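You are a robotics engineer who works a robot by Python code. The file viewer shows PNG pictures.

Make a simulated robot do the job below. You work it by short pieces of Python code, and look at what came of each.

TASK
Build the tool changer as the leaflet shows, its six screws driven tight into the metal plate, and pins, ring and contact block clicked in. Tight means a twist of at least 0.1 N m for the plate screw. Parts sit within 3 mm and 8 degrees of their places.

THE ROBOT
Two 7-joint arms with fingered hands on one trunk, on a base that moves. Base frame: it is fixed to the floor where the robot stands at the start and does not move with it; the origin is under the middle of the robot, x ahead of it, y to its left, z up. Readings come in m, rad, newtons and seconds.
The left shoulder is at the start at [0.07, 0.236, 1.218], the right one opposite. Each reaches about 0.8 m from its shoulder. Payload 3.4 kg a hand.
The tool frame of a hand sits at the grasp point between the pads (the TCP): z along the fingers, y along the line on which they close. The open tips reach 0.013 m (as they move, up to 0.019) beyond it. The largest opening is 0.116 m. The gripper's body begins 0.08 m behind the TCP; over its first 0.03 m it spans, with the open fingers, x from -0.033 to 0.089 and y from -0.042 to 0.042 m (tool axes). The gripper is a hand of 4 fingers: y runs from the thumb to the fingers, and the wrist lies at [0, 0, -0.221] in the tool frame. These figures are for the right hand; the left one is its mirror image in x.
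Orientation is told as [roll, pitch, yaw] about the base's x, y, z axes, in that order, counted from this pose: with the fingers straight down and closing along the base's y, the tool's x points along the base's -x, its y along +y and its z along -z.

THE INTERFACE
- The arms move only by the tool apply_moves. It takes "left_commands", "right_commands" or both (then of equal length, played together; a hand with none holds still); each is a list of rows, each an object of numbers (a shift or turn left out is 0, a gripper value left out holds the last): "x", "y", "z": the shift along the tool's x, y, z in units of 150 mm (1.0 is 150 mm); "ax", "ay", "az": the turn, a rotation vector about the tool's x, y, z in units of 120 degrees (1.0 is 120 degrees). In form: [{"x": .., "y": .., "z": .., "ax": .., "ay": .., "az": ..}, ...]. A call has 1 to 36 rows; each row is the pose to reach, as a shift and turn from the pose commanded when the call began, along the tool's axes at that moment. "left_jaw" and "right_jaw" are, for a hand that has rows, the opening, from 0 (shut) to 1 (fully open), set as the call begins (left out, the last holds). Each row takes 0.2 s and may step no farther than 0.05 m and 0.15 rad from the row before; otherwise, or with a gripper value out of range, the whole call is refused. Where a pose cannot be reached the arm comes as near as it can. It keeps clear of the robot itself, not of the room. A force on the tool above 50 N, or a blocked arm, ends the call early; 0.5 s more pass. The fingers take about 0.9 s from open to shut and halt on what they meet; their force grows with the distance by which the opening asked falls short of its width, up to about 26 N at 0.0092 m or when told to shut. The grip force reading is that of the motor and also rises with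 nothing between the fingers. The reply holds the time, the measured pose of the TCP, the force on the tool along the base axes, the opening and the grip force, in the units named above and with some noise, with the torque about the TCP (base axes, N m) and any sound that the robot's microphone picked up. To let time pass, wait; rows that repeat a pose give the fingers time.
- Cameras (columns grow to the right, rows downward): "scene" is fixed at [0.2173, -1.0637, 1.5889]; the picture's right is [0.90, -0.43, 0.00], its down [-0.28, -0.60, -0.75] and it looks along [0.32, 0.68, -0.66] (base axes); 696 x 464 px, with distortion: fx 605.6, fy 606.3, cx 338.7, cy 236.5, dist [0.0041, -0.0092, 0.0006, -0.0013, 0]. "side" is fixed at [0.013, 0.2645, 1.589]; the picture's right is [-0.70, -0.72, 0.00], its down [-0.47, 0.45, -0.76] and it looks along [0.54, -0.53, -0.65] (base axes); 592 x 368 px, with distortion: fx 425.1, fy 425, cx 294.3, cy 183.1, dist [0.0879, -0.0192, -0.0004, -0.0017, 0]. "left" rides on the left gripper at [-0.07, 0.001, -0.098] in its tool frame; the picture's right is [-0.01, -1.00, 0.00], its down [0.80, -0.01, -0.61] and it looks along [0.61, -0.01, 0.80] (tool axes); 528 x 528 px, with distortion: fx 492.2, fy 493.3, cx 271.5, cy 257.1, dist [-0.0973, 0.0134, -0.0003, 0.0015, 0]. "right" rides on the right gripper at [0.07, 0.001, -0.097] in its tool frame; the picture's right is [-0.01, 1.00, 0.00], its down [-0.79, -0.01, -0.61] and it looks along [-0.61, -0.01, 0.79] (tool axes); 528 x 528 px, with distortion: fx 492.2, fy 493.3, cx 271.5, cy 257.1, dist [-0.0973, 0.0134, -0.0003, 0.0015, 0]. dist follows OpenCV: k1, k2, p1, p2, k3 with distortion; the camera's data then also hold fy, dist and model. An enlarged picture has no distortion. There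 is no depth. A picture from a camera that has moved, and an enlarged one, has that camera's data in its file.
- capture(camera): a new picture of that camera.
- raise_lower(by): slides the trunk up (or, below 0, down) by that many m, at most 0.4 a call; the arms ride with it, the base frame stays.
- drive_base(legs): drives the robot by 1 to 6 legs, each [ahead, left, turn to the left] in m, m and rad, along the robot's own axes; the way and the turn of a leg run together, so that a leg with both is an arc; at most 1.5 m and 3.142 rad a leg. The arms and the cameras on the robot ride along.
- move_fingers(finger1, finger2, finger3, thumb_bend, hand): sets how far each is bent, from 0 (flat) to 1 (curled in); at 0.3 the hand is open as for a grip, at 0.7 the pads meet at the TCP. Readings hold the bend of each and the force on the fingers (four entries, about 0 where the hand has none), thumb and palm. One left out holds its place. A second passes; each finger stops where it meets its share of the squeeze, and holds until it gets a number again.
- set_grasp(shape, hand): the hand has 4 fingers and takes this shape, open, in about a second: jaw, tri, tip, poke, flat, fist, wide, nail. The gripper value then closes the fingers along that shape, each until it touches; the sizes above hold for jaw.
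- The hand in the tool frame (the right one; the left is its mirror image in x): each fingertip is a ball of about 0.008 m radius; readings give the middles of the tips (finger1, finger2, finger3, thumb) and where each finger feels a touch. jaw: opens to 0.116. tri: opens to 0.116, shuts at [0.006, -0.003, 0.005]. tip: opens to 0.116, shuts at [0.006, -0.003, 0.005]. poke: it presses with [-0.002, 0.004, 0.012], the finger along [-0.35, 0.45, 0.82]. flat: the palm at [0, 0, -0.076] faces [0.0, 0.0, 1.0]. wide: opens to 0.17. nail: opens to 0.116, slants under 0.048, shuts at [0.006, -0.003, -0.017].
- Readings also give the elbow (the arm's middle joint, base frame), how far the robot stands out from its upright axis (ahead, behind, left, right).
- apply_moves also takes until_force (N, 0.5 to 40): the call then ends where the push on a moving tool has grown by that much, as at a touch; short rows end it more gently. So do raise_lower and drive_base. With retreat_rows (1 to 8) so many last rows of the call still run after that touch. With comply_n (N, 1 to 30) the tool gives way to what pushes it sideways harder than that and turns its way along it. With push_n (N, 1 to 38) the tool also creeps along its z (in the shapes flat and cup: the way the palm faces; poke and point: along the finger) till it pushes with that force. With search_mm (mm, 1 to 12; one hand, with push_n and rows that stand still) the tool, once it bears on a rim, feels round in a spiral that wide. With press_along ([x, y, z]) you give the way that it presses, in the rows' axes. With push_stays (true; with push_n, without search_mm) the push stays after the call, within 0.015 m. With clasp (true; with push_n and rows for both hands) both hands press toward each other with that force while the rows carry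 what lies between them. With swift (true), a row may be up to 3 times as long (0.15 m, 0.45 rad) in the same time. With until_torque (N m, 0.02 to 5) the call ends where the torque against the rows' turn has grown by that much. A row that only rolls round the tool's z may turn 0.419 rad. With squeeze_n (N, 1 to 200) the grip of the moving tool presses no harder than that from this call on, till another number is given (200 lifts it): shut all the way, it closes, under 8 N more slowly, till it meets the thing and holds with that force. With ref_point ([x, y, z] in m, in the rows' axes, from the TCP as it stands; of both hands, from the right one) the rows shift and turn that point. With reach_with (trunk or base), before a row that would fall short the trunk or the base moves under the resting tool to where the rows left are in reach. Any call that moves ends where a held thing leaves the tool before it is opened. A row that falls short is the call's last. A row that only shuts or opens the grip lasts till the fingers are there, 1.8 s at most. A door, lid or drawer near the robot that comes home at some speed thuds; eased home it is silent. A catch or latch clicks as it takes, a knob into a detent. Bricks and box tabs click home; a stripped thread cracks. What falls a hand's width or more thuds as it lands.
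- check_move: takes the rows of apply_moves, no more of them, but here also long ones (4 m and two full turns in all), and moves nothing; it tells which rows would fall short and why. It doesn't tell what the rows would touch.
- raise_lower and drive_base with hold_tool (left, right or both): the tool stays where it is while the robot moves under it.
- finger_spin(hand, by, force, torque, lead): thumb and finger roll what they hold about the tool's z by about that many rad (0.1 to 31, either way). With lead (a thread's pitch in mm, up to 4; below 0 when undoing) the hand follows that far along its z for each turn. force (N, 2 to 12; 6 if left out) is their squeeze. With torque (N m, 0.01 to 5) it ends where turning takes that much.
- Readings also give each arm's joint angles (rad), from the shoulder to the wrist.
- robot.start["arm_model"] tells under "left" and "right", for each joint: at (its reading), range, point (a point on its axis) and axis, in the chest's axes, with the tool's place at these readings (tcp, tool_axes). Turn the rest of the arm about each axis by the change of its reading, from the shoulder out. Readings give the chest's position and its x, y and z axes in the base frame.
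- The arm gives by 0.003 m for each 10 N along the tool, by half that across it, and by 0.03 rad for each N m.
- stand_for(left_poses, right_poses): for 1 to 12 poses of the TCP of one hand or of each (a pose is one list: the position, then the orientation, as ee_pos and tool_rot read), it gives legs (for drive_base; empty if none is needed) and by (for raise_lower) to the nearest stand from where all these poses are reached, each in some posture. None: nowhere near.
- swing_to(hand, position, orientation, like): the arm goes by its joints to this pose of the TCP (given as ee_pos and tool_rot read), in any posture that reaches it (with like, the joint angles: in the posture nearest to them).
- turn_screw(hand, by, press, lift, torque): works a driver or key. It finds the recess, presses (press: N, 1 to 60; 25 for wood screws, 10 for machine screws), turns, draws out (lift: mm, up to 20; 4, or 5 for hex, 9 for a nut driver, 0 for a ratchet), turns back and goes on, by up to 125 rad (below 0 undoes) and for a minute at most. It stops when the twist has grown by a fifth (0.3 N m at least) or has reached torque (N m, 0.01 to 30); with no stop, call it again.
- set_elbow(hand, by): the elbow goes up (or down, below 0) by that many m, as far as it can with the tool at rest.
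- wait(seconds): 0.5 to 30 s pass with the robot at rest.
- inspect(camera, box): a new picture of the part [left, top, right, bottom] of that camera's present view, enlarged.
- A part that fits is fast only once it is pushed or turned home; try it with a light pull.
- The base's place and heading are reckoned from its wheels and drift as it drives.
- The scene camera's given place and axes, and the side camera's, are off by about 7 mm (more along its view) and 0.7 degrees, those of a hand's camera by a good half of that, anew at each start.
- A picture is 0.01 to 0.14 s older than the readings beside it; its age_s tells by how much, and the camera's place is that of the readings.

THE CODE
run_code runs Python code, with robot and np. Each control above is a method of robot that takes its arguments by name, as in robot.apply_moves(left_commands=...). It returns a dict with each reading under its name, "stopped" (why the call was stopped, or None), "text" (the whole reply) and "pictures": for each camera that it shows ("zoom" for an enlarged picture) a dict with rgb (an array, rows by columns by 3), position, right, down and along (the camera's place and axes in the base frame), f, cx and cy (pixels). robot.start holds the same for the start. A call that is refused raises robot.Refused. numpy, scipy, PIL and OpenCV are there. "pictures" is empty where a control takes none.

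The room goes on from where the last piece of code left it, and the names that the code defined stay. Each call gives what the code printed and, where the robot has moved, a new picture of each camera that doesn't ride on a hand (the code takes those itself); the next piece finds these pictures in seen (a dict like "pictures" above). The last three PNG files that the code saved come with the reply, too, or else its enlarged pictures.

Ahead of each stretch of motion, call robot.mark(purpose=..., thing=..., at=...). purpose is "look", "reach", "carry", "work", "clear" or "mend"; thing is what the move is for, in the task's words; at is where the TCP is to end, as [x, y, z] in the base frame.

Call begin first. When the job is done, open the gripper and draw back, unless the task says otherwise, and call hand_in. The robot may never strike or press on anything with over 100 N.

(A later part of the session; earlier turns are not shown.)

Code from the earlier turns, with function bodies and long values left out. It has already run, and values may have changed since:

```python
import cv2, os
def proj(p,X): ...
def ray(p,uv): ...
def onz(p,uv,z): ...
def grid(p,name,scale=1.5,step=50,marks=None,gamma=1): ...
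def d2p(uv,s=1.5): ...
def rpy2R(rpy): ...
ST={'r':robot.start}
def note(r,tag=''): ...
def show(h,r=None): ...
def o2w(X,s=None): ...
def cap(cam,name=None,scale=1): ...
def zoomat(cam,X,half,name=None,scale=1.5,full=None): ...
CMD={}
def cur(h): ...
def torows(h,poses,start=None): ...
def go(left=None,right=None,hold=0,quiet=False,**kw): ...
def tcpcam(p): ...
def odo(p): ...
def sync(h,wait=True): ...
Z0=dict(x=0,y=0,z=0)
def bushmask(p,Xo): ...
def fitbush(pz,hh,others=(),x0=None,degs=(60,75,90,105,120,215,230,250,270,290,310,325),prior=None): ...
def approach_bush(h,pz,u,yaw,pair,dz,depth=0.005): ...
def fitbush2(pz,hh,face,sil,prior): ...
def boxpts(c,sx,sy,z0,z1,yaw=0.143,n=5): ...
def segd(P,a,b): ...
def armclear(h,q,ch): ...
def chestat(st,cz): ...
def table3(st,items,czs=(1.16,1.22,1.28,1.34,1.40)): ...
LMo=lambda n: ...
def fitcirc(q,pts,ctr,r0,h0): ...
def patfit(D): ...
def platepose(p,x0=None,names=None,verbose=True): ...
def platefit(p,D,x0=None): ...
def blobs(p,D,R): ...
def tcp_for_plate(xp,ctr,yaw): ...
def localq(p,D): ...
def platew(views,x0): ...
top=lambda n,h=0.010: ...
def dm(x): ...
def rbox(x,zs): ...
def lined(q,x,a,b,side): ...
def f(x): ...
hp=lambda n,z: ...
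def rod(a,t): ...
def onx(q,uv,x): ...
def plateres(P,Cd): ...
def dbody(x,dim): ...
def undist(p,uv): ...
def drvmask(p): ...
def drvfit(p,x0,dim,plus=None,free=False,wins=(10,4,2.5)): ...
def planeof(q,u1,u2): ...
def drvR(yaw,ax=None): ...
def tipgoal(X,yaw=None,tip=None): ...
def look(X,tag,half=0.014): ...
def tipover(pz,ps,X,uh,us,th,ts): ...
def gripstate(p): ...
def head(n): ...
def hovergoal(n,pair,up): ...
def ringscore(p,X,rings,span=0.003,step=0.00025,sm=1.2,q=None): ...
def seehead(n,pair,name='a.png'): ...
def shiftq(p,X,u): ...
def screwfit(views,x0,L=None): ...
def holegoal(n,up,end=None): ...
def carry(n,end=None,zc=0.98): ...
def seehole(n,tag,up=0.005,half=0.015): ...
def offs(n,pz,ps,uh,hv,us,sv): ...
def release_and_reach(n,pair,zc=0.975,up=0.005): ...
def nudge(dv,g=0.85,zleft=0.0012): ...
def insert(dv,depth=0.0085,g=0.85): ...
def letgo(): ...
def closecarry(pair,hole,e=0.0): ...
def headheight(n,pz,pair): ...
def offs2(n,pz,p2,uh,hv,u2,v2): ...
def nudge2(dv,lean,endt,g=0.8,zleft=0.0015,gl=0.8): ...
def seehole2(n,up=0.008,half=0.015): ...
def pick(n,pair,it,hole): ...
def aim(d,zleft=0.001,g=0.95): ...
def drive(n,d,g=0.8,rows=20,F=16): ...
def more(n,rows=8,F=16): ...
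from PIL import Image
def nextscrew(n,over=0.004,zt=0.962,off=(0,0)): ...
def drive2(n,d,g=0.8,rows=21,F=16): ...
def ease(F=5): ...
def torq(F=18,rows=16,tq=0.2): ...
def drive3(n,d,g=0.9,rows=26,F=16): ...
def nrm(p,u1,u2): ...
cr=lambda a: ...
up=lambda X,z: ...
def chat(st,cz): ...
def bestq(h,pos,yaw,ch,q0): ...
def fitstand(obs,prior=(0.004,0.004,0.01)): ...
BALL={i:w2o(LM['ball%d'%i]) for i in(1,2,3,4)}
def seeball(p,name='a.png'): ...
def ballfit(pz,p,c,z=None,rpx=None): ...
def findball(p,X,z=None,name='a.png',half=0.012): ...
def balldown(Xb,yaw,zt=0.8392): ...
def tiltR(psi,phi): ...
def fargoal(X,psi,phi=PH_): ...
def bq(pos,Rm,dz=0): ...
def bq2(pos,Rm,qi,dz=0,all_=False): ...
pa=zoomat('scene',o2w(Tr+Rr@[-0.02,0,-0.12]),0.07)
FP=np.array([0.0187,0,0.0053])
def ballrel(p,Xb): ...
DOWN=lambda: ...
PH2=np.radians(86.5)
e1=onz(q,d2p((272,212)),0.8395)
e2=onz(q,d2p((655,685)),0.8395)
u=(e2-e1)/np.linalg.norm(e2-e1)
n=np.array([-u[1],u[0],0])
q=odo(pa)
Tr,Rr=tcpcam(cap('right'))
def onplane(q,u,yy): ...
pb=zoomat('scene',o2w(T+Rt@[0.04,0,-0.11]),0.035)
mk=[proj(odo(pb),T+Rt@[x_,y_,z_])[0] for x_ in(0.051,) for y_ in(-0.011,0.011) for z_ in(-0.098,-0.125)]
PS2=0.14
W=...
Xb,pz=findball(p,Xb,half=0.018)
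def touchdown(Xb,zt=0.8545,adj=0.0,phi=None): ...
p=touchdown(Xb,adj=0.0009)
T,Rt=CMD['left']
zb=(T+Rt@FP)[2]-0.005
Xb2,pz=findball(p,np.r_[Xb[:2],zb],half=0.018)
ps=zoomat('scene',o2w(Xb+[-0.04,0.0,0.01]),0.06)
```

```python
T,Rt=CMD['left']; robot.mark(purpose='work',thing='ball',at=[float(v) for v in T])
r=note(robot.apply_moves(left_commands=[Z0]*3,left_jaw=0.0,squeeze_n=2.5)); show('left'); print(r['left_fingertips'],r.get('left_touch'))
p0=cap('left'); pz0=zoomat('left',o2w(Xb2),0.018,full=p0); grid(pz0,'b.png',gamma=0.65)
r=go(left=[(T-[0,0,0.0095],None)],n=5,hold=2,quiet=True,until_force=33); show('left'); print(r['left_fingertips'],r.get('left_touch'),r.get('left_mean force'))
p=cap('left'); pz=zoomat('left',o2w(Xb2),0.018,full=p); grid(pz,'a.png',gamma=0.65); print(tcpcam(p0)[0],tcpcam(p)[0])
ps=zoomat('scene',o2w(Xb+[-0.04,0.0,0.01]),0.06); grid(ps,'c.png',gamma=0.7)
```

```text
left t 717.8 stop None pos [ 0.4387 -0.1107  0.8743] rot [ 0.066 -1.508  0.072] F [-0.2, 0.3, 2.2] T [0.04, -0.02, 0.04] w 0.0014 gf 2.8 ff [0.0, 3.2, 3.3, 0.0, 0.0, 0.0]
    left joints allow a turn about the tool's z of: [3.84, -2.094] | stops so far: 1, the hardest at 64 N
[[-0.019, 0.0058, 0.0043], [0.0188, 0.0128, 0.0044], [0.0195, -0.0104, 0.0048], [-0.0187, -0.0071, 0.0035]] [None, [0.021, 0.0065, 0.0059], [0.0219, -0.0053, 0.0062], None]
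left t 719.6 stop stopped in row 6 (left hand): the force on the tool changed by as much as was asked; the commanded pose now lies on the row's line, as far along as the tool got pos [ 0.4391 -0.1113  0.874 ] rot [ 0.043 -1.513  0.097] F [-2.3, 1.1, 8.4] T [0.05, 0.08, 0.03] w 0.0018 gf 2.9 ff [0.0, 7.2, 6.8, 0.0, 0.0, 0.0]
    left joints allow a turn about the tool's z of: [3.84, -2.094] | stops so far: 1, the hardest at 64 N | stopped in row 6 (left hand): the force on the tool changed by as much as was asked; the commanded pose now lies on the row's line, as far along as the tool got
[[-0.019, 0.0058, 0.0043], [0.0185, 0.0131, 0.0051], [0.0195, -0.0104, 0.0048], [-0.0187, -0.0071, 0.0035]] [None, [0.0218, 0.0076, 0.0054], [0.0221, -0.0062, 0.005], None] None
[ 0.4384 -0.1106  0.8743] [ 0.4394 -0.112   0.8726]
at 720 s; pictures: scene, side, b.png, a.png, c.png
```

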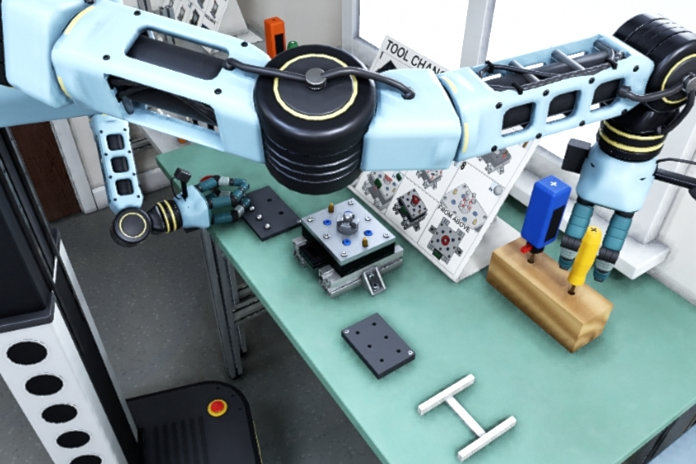

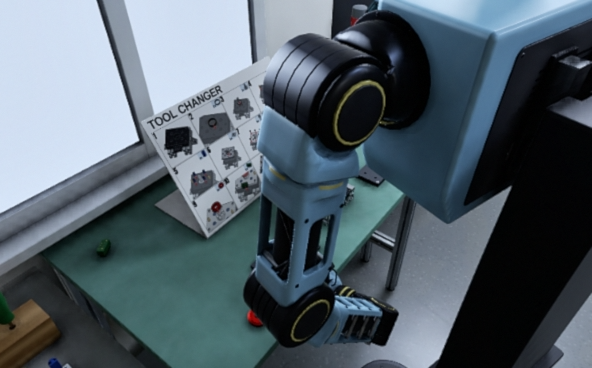

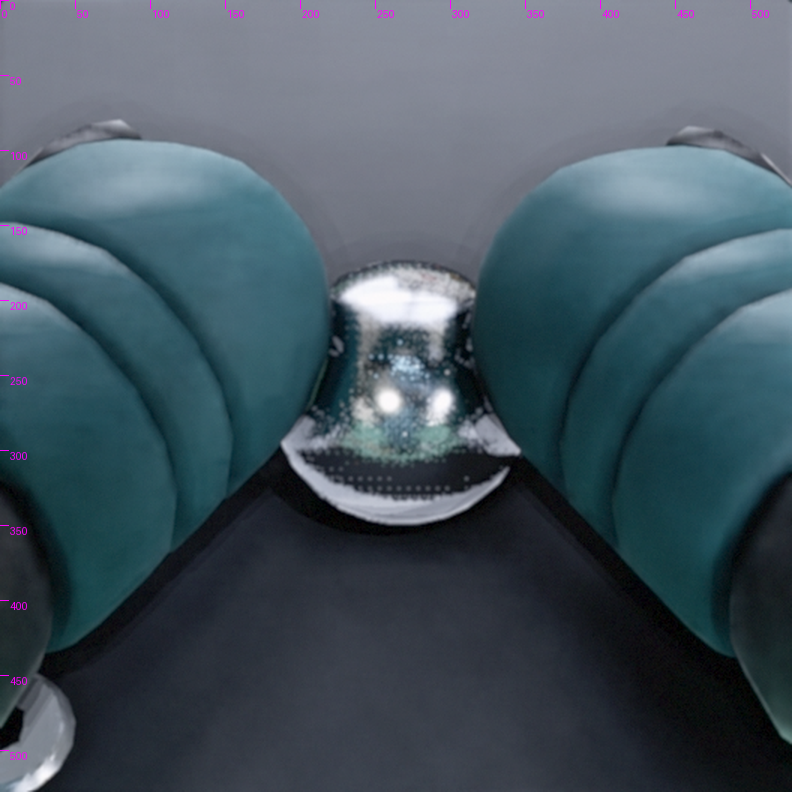

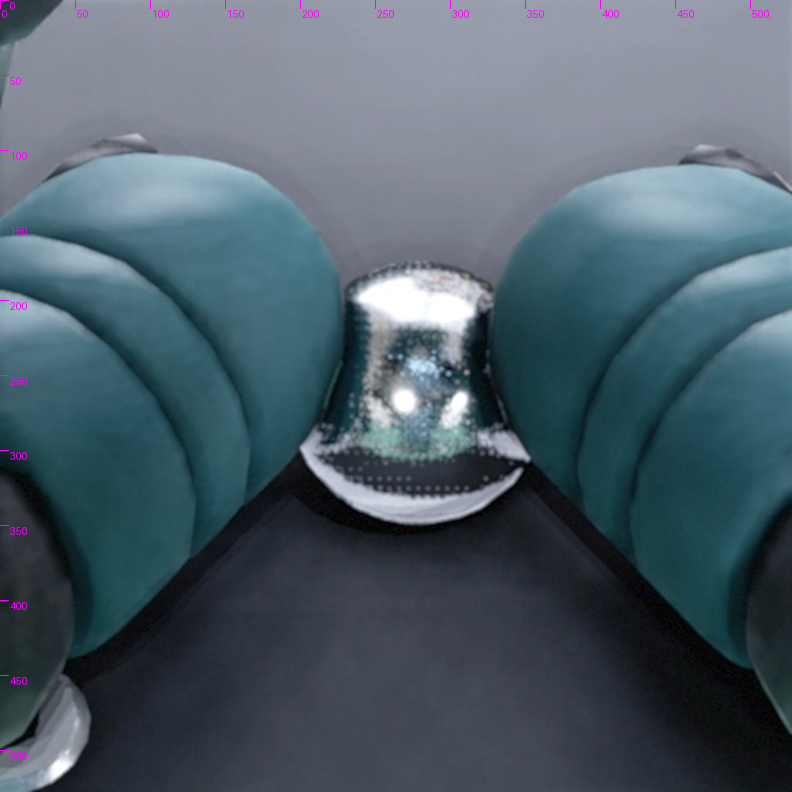

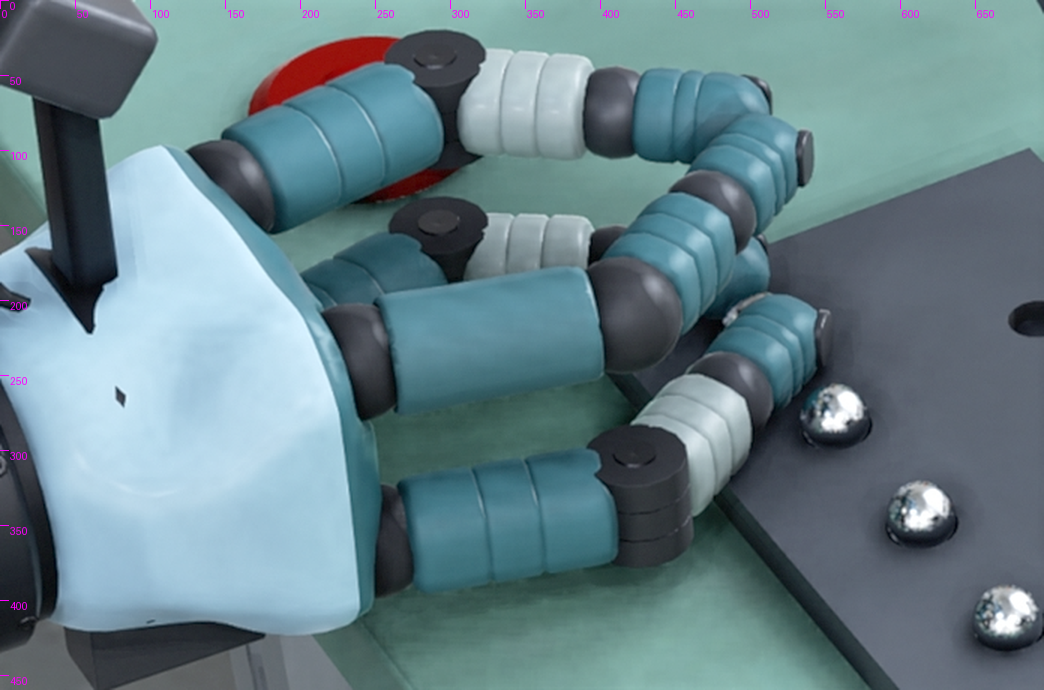

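```python
p=cap('left'); Image.fromarray(p['rgb']).resize((1056,1056)).save('a.png')
print(Xb,Xb2,FP)
pz=zoomat('left',o2w(Xb2),0.016,full=p); grid(pz,'b.png',gamma=0.65)
pz=zoomat('scene',o2w(Xb2),0.07); grid(pz,'c.png',gamma=0.8)
```

```text
[ 0.4414 -0.1095  0.8505] [ 0.4423 -0.1088  0.8501] [0.0187 0.     0.0053]
at 720 s; pictures: a.png, b.png, c.png
```

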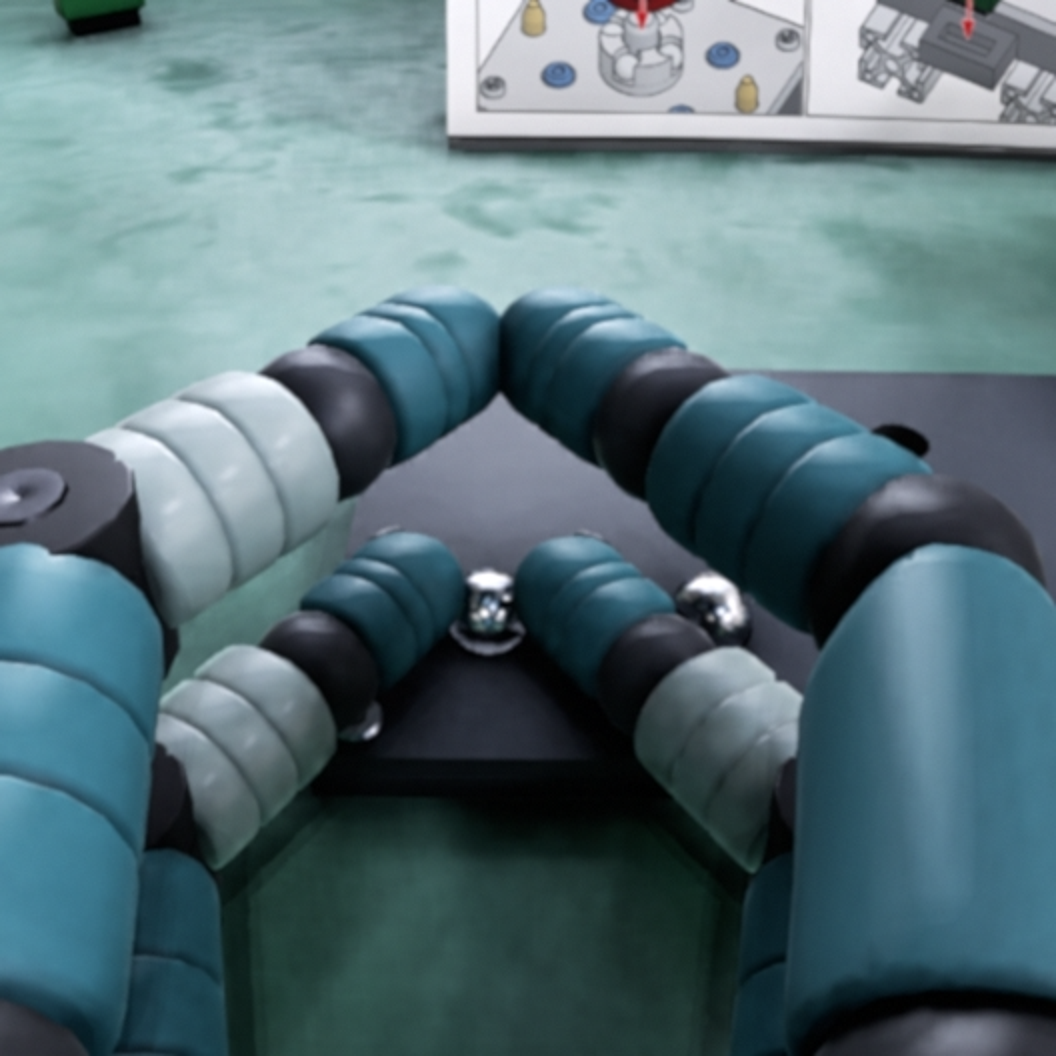

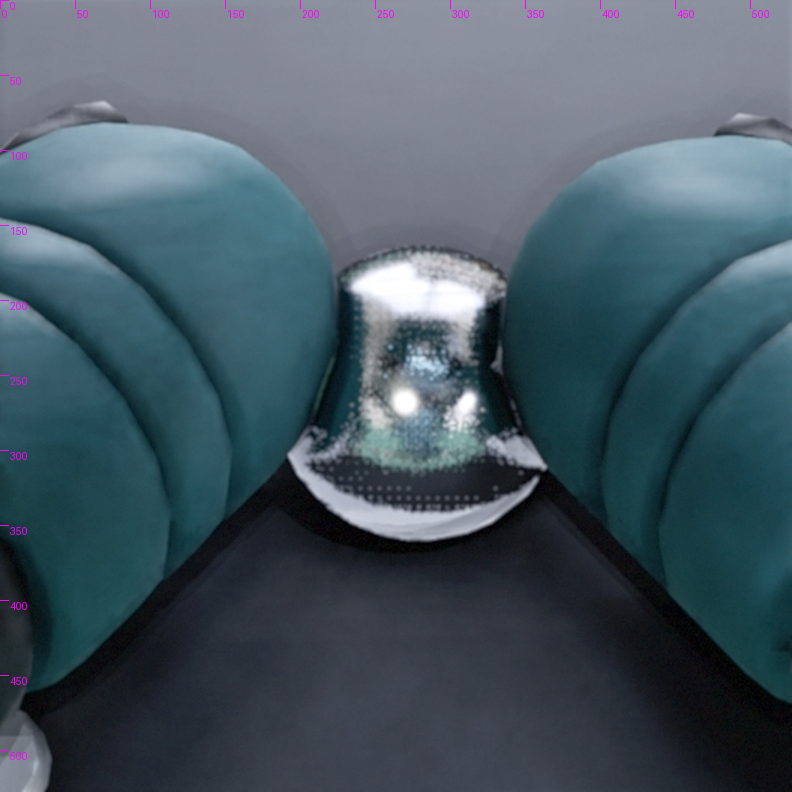

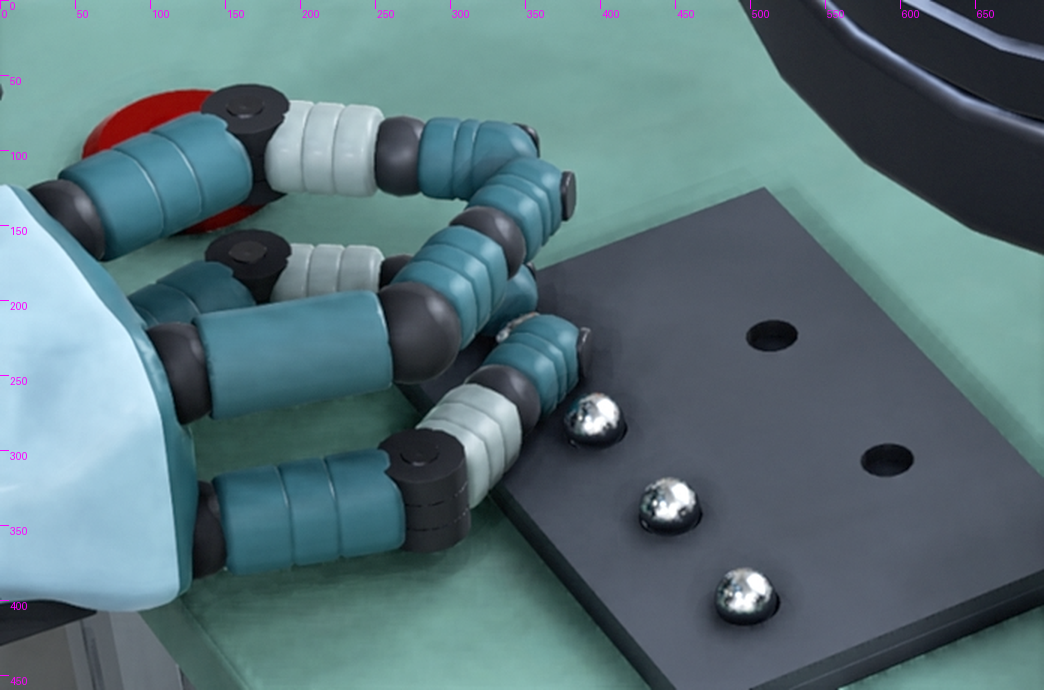

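```python
def rel(h,D,**kw):
    Rt=rpy2R(ST['r'][h+'_tool_rot']); rows=[dict(zip('xyz',[float(v) for v in Rt.T@np.array(d)/0.15])) for d in D]
    r=note(robot.apply_moves(**{h+'_commands':rows},**kw)); CMD[h]=None; show(h); print('   tips',r[h+'_fingertips'][1:3],'touch',r.get(h+'_touch')); return r
def look(name='b.png',X=None,half=0.016):
    p=cap('left'); T,Rt=tcpcam(p); P=T+Rt@FP; print('pair at',np.round(P,4))
    pz=zoomat('left',o2w(P+[0,0,-0.004] if X is None else X),half,full=p); grid(pz,name,gamma=0.65); return p,pz
p0,pz0=look('a.png',Xb2)
robot.mark(purpose='carry',thing='ball',at=[0.4391,-0.1113,0.877])
r=rel('left',[[0,0,0.0015],[0,0,0.003],[0,0,0.0045],[0,0,0.0055]])
p1,pz1=look('b.png')
pz=zoomat('scene',o2w(Xb2),0.03); grid(pz,'c.png',gamma=0.8)
```

```text
pair at [ 0.4436 -0.1114  0.8536]
left t 720.8 stop None pos [ 0.4407 -0.1106  0.8779] rot [ 0.041 -1.514  0.101] F [-1.0, 0.5, 1.1] T [0.01, -0.01, 0.0] w 0.001 gf 2.0 ff [0.0, 1.9, 1.3, 0.0, 0.0, 0.0]
    left joints allow a turn about the tool's z of: [3.84, -2.094] | stops so far: 1, the hardest at 64 N
   tips [[0.0188, 0.0102, 0.0053], [0.0191, -0.0075, 0.0037]] touch [None, [0.0232, 0.0054, 0.0047], [0.0239, -0.0028, 0.0053], None]
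pair at [ 0.4436 -0.1117  0.8593]
at 721 s; pictures: scene, side, a.png, b.png, c.png
```

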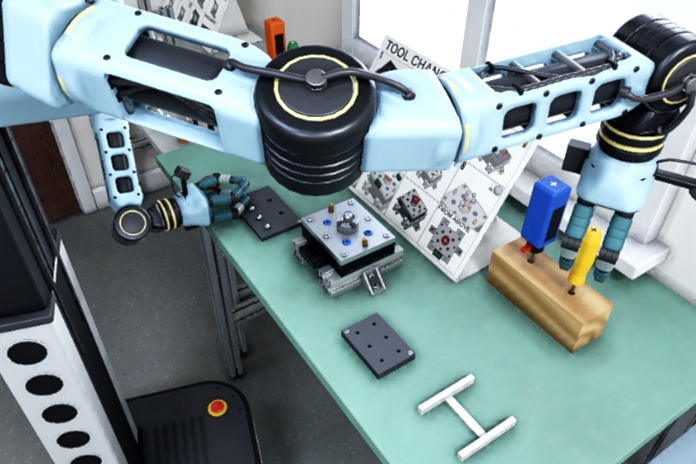

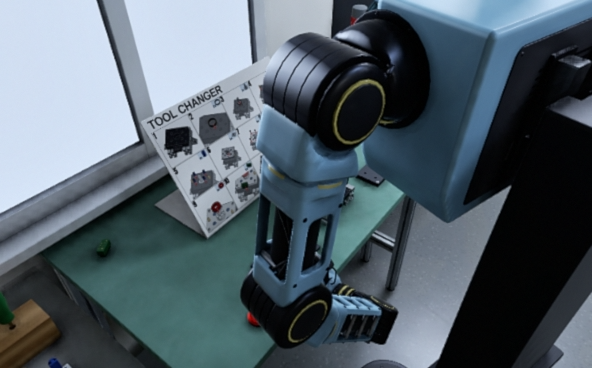

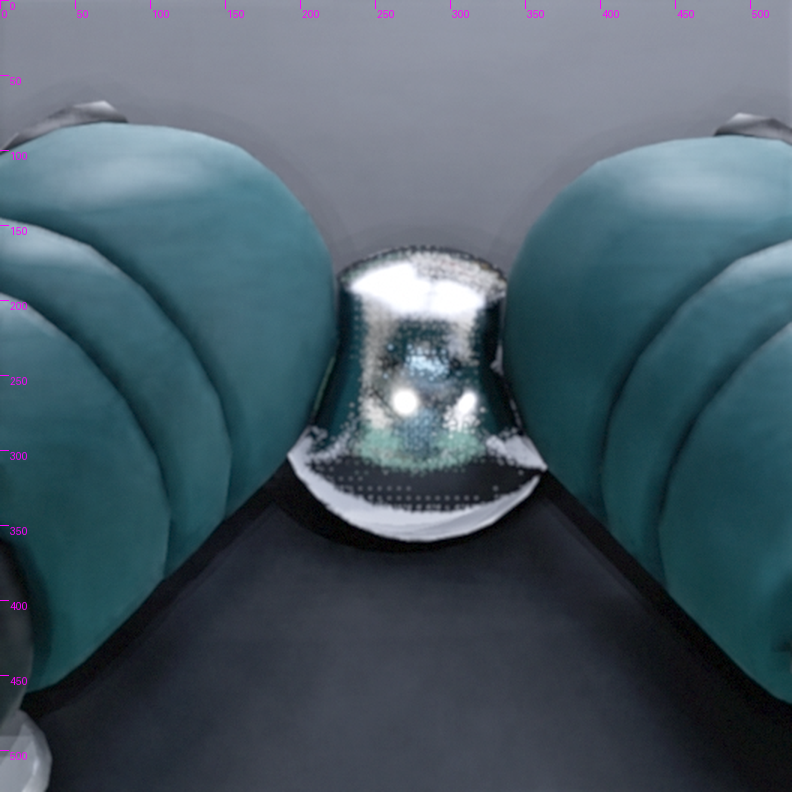

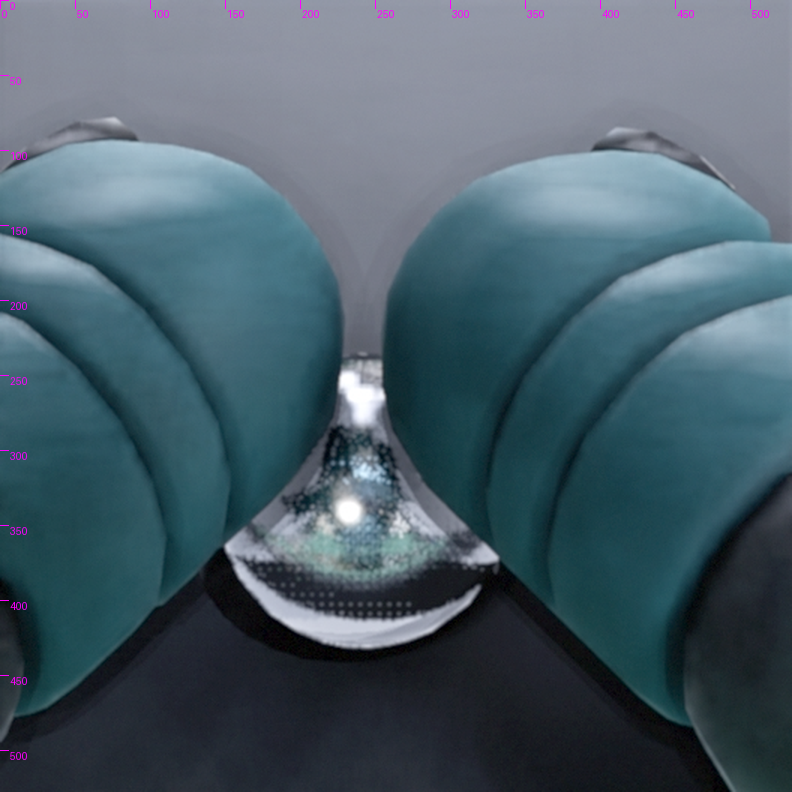

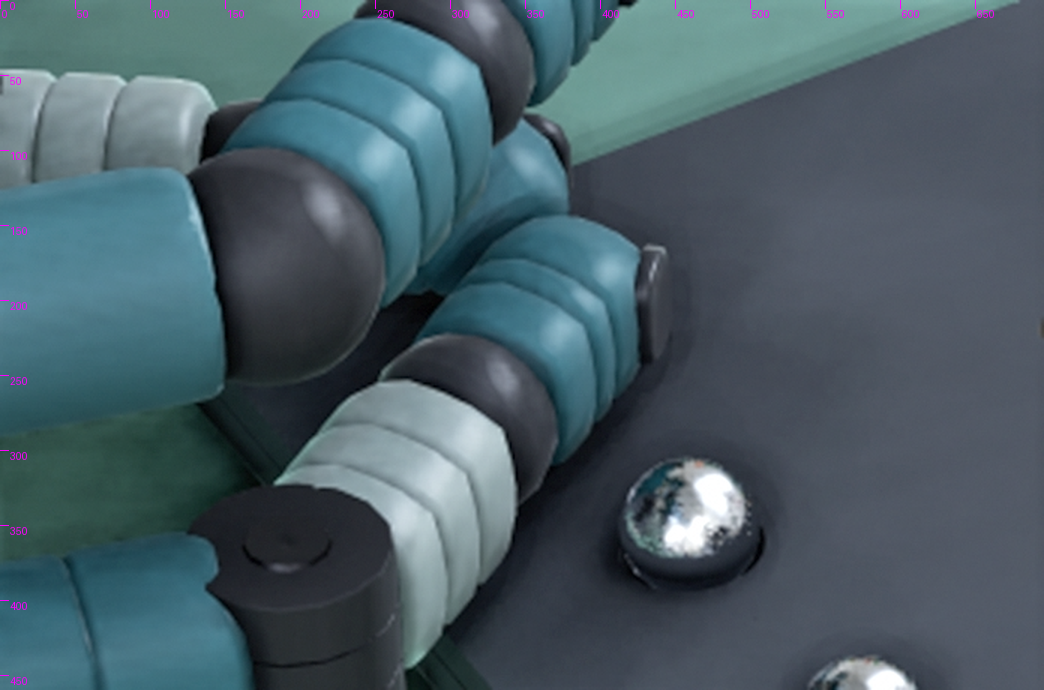

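```python
fw=np.array([np.cos(PS2),np.sin(PS2),0]); up=np.array([0,0,1.]); lf=np.cross(up,fw)
def fu(pts): return [(a*fw+b*up)*1e-3 for a,b in pts]
robot.mark(purpose='mend',thing='ball',at=[0.4372,-0.1111,0.8735])
r=rel('left',fu([(-2,-1.5),(-3.3,-3.2),(-3.6,-4.8)]))
p1,pz1=look('b.png')
pz=zoomat('scene',o2w(Xb2),0.03); grid(pz,'c.png',gamma=0.8)
```

```text
left t 721.8 stop None pos [ 0.4366 -0.1119  0.8764] rot [ 0.06  -1.521  0.082] F [-1.6, 0.7, 8.2] T [0.03, -0.01, 0.01] w 0.0013 gf 2.6 ff [0.0, 5.7, 4.4, 0.0, 0.0, 0.1]
    left joints allow a turn about the tool's z of: [3.84, -2.094] | stops so far: 1, the hardest at 64 N
   tips [[0.0187, 0.011, 0.005], [0.0191, -0.0075, 0.0037]] touch [None, [0.0208, 0.0063, 0.0072], [0.0208, -0.0029, 0.0065], None]
pair at [ 0.4399 -0.112   0.8556]
at 722 s; pictures: scene, side, b.png, c.png
```

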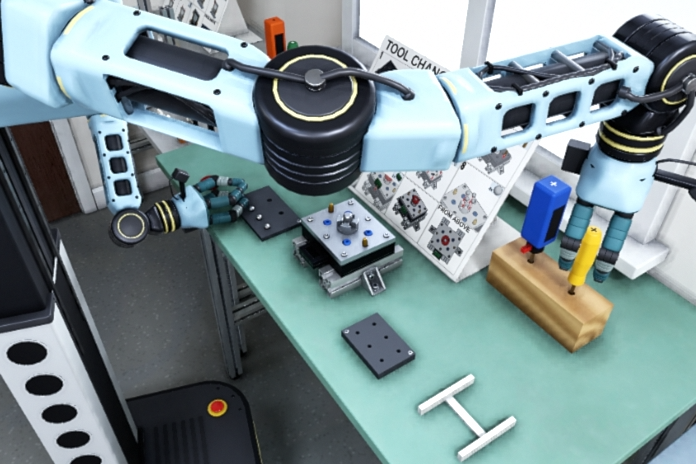

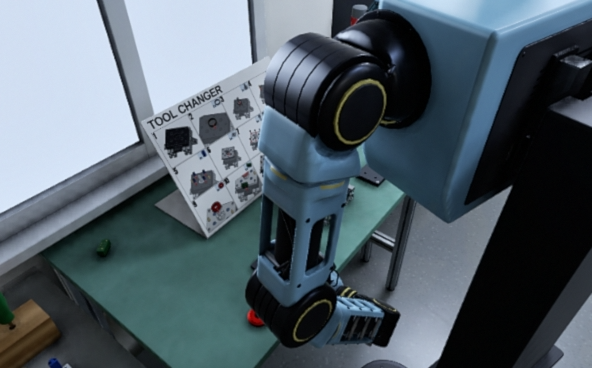

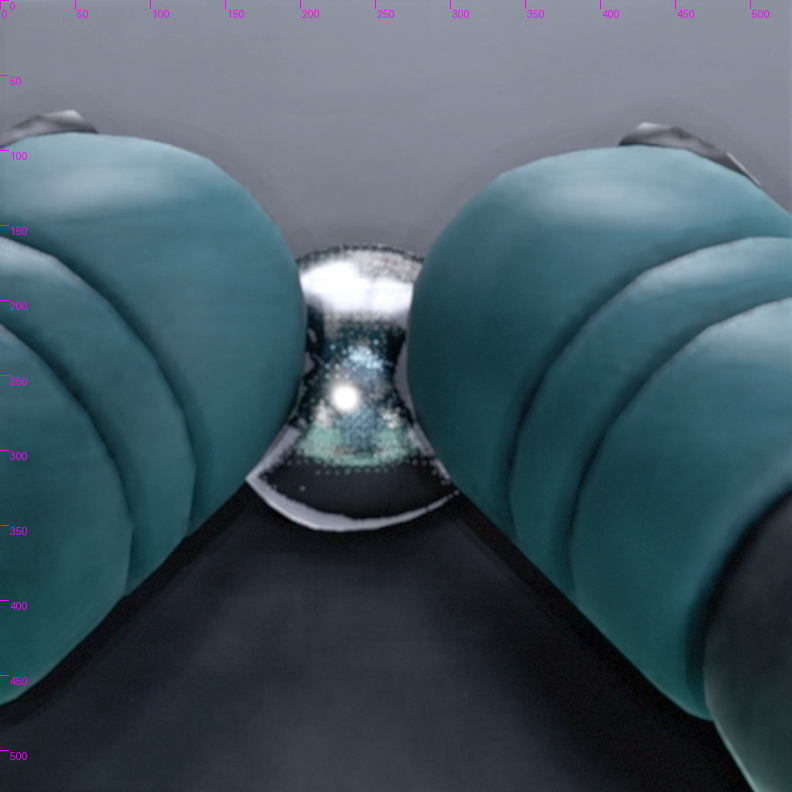

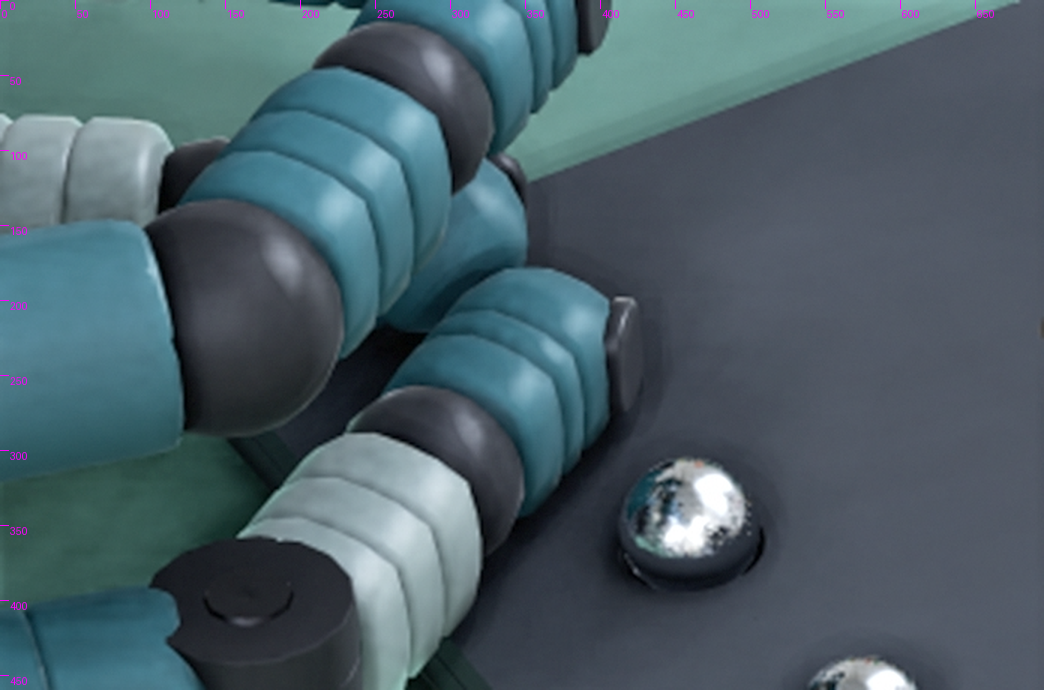

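```python
robot.mark(purpose='work',thing='ball',at=[0.4436,-0.111,0.881])
def meas(name='b.png',X=None):
    p,pz=look(name,X); g=cv2.GaussianBlur(np.log(pz['rgb'].astype(np.float32).mean(2)+8),(0,0),1.0)
    return p,pz
r=rel('left',fu([(1.2,0.9),(2.2,1.8),(3.0,2.8),(3.0,2.8),(3.0,2.8)]))
p1,pz1=look('b.png')
pz=zoomat('scene',o2w(Xb2),0.03); grid(pz,'c.png',gamma=0.8)
```

```text
left t 722.9 stop None pos [ 0.4384 -0.112   0.8769] rot [ 0.061 -1.515  0.08 ] F [-3.0, 0.6, 4.2] T [0.01, 0.03, 0.0] w 0.0013 gf 2.1 ff [0.1, 4.1, 2.9, 0.1, 0.1, 0.0]
    left joints allow a turn about the tool's z of: [3.84, -2.094] | stops so far: 1, the hardest at 64 N
   tips [[0.0187, 0.011, 0.005], [0.0191, -0.0075, 0.0037]] touch [None, [0.0221, 0.0064, 0.0063], [0.0216, -0.0027, 0.006], None]
pair at [ 0.4417 -0.1112  0.8563]
at 723 s; pictures: scene, side, b.png, c.png
```

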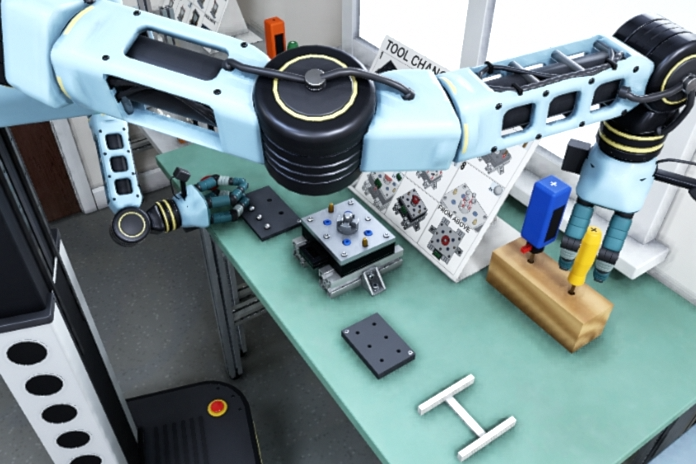

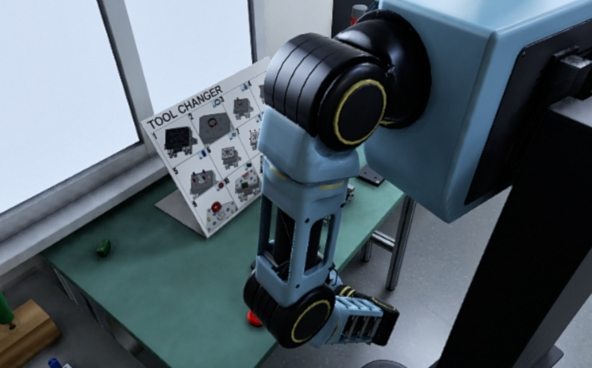

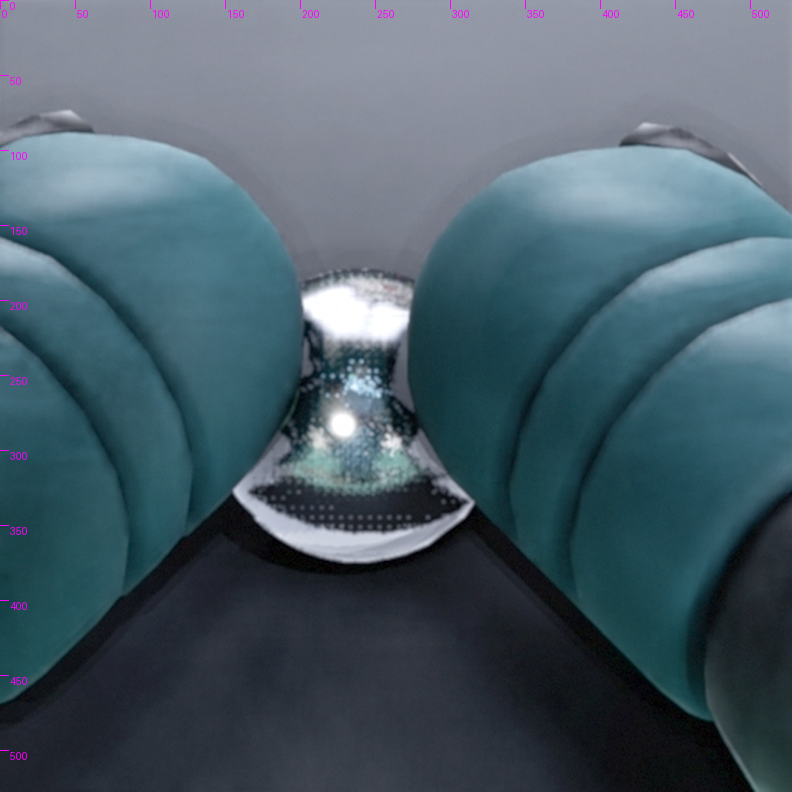

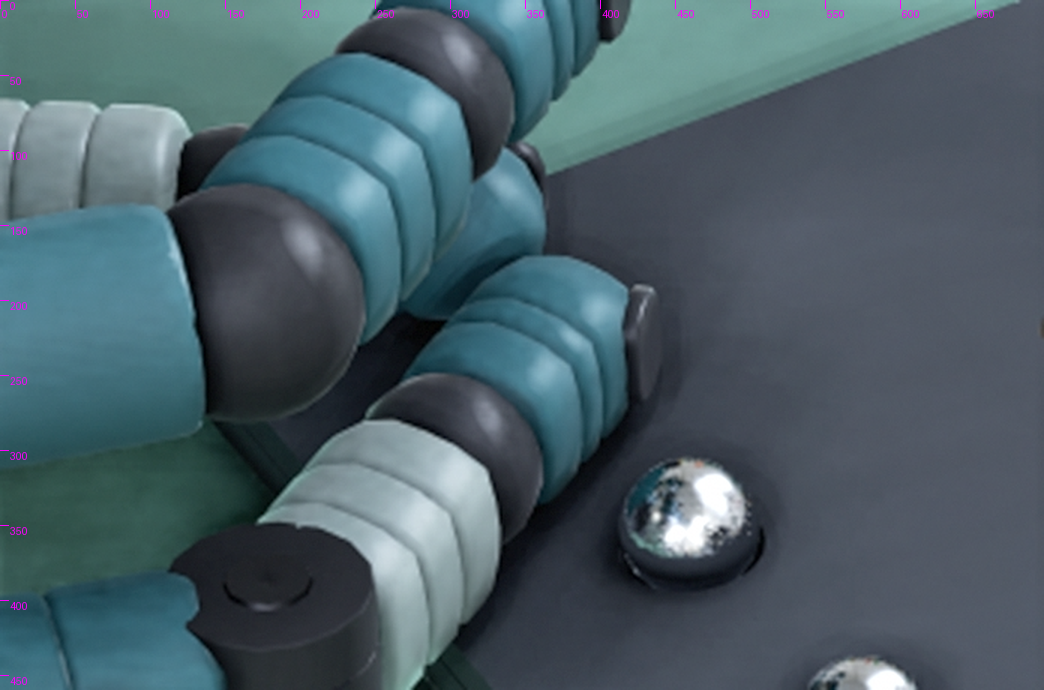

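```python
r=rel('left',fu([(0.8,1.0),(1.6,2.0),(1.6,2.0),(1.6,2.0)]))
p1,pz1=look('b.png')
pz=zoomat('scene',o2w(Xb2),0.03); grid(pz,'c.png',gamma=0.8)
```

```text
left t 723.8 stop None pos [ 0.4412 -0.1113  0.8774] rot [ 0.041 -1.515  0.096] F [-0.5, 0.3, 2.1] T [0.05, -0.02, 0.0] w 0.0015 gf 2.6 ff [0.1, 2.2, 1.5, 0.0, 0.0, 0.0]
    left joints allow a turn about the tool's z of: [3.84, -2.094] | stops so far: 1, the hardest at 64 N
   tips [[0.0185, 0.0105, 0.0053], [0.0191, -0.0075, 0.0037]] touch [None, [0.0231, 0.0063, 0.004], [0.024, -0.0034, 0.0042], None]
pair at [ 0.4448 -0.1105  0.858 ]
at 724 s; pictures: scene, side, b.png, c.png
```

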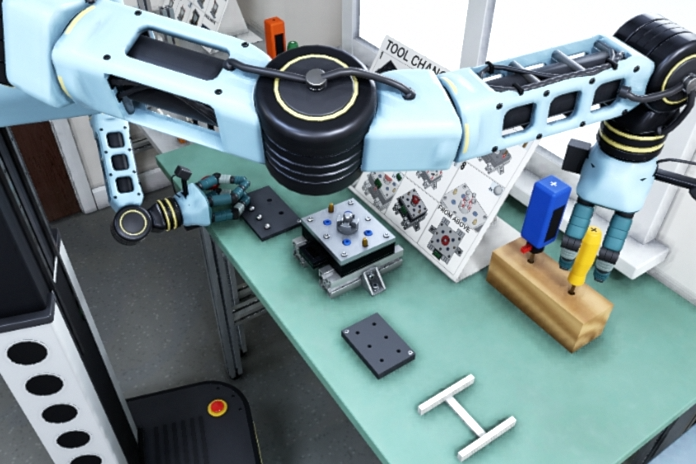

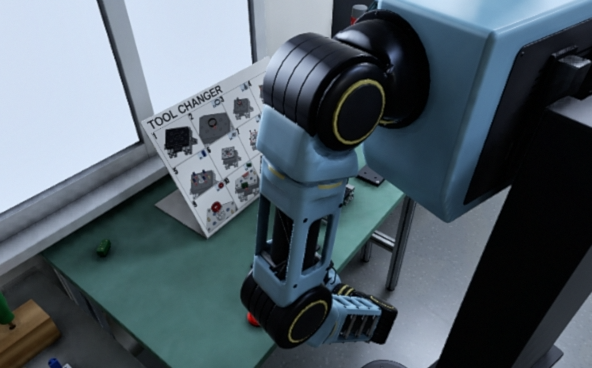

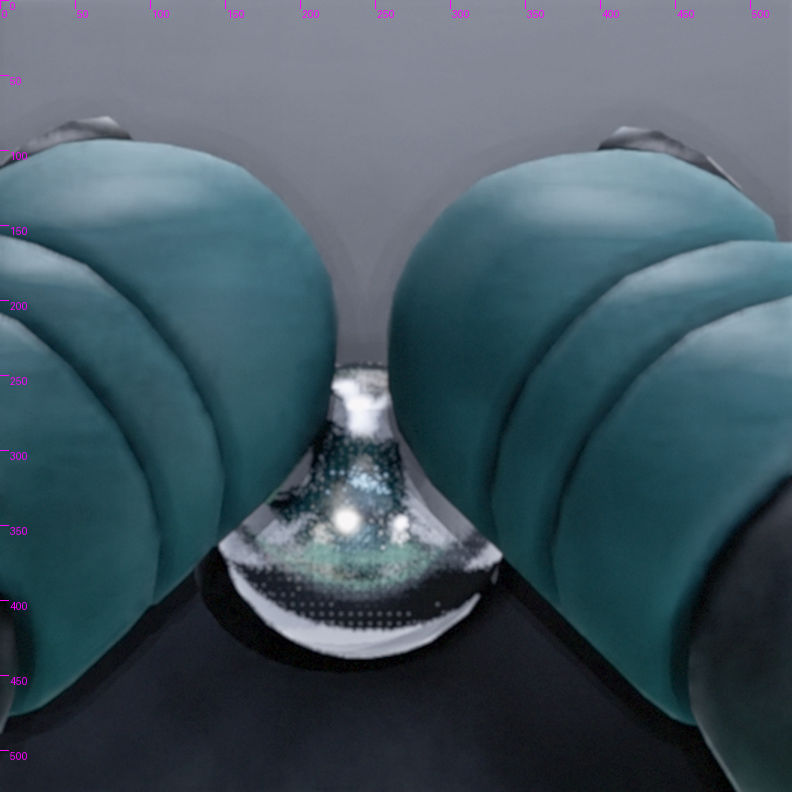

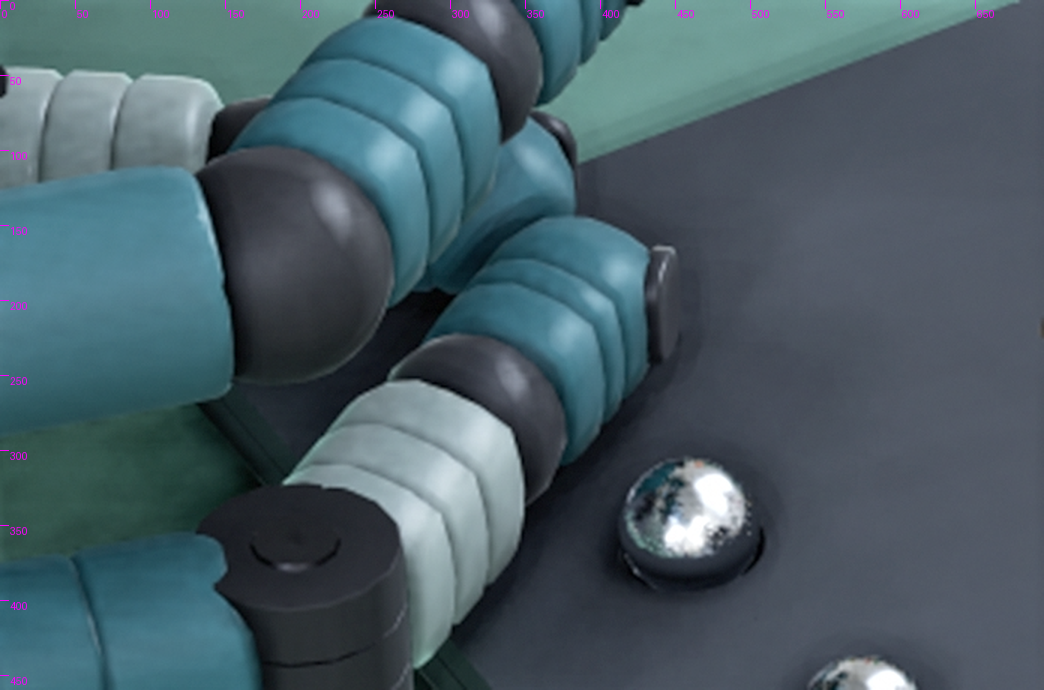

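```python
robot.mark(purpose='mend',thing='ball',at=[0.4345,-0.1122,0.8745])
r=rel('left',fu([(-3,0),(-6,-1.2),(-8.8,-3.2),(-8.8,-3.4),(-7.5,-3.5),(-6.0,-3.6),(-5.0,-3.7),(-5.0,-3.7),(-5.0,-3.7)]))
p1,pz1=look('b.png')
pz=zoomat('scene',o2w(Xb2),0.03); grid(pz,'c.png',gamma=0.8)
```

```text
left t 725.7 stop None pos [ 0.4331 -0.1124  0.8748] rot [ 0.069 -1.513  0.074] F [-4.4, 2.2, 8.4] T [0.05, 0.15, 0.04] w 0.0015 gf 2.6 ff [0.0, 6.4, 3.8, 0.0, 0.0, 0.0]
    left joints allow a turn about the tool's z of: [3.84, -2.094] | stops so far: 1, the hardest at 64 N
   tips [[0.0189, 0.0093, 0.004], [0.0187, -0.0062, 0.0034]] touch [None, [0.021, 0.0052, 0.0086], [0.0239, -0.0025, 0.0054], None]
pair at [ 0.4371 -0.1116  0.8545]
at 726 s; pictures: scene, side, b.png, c.png
```

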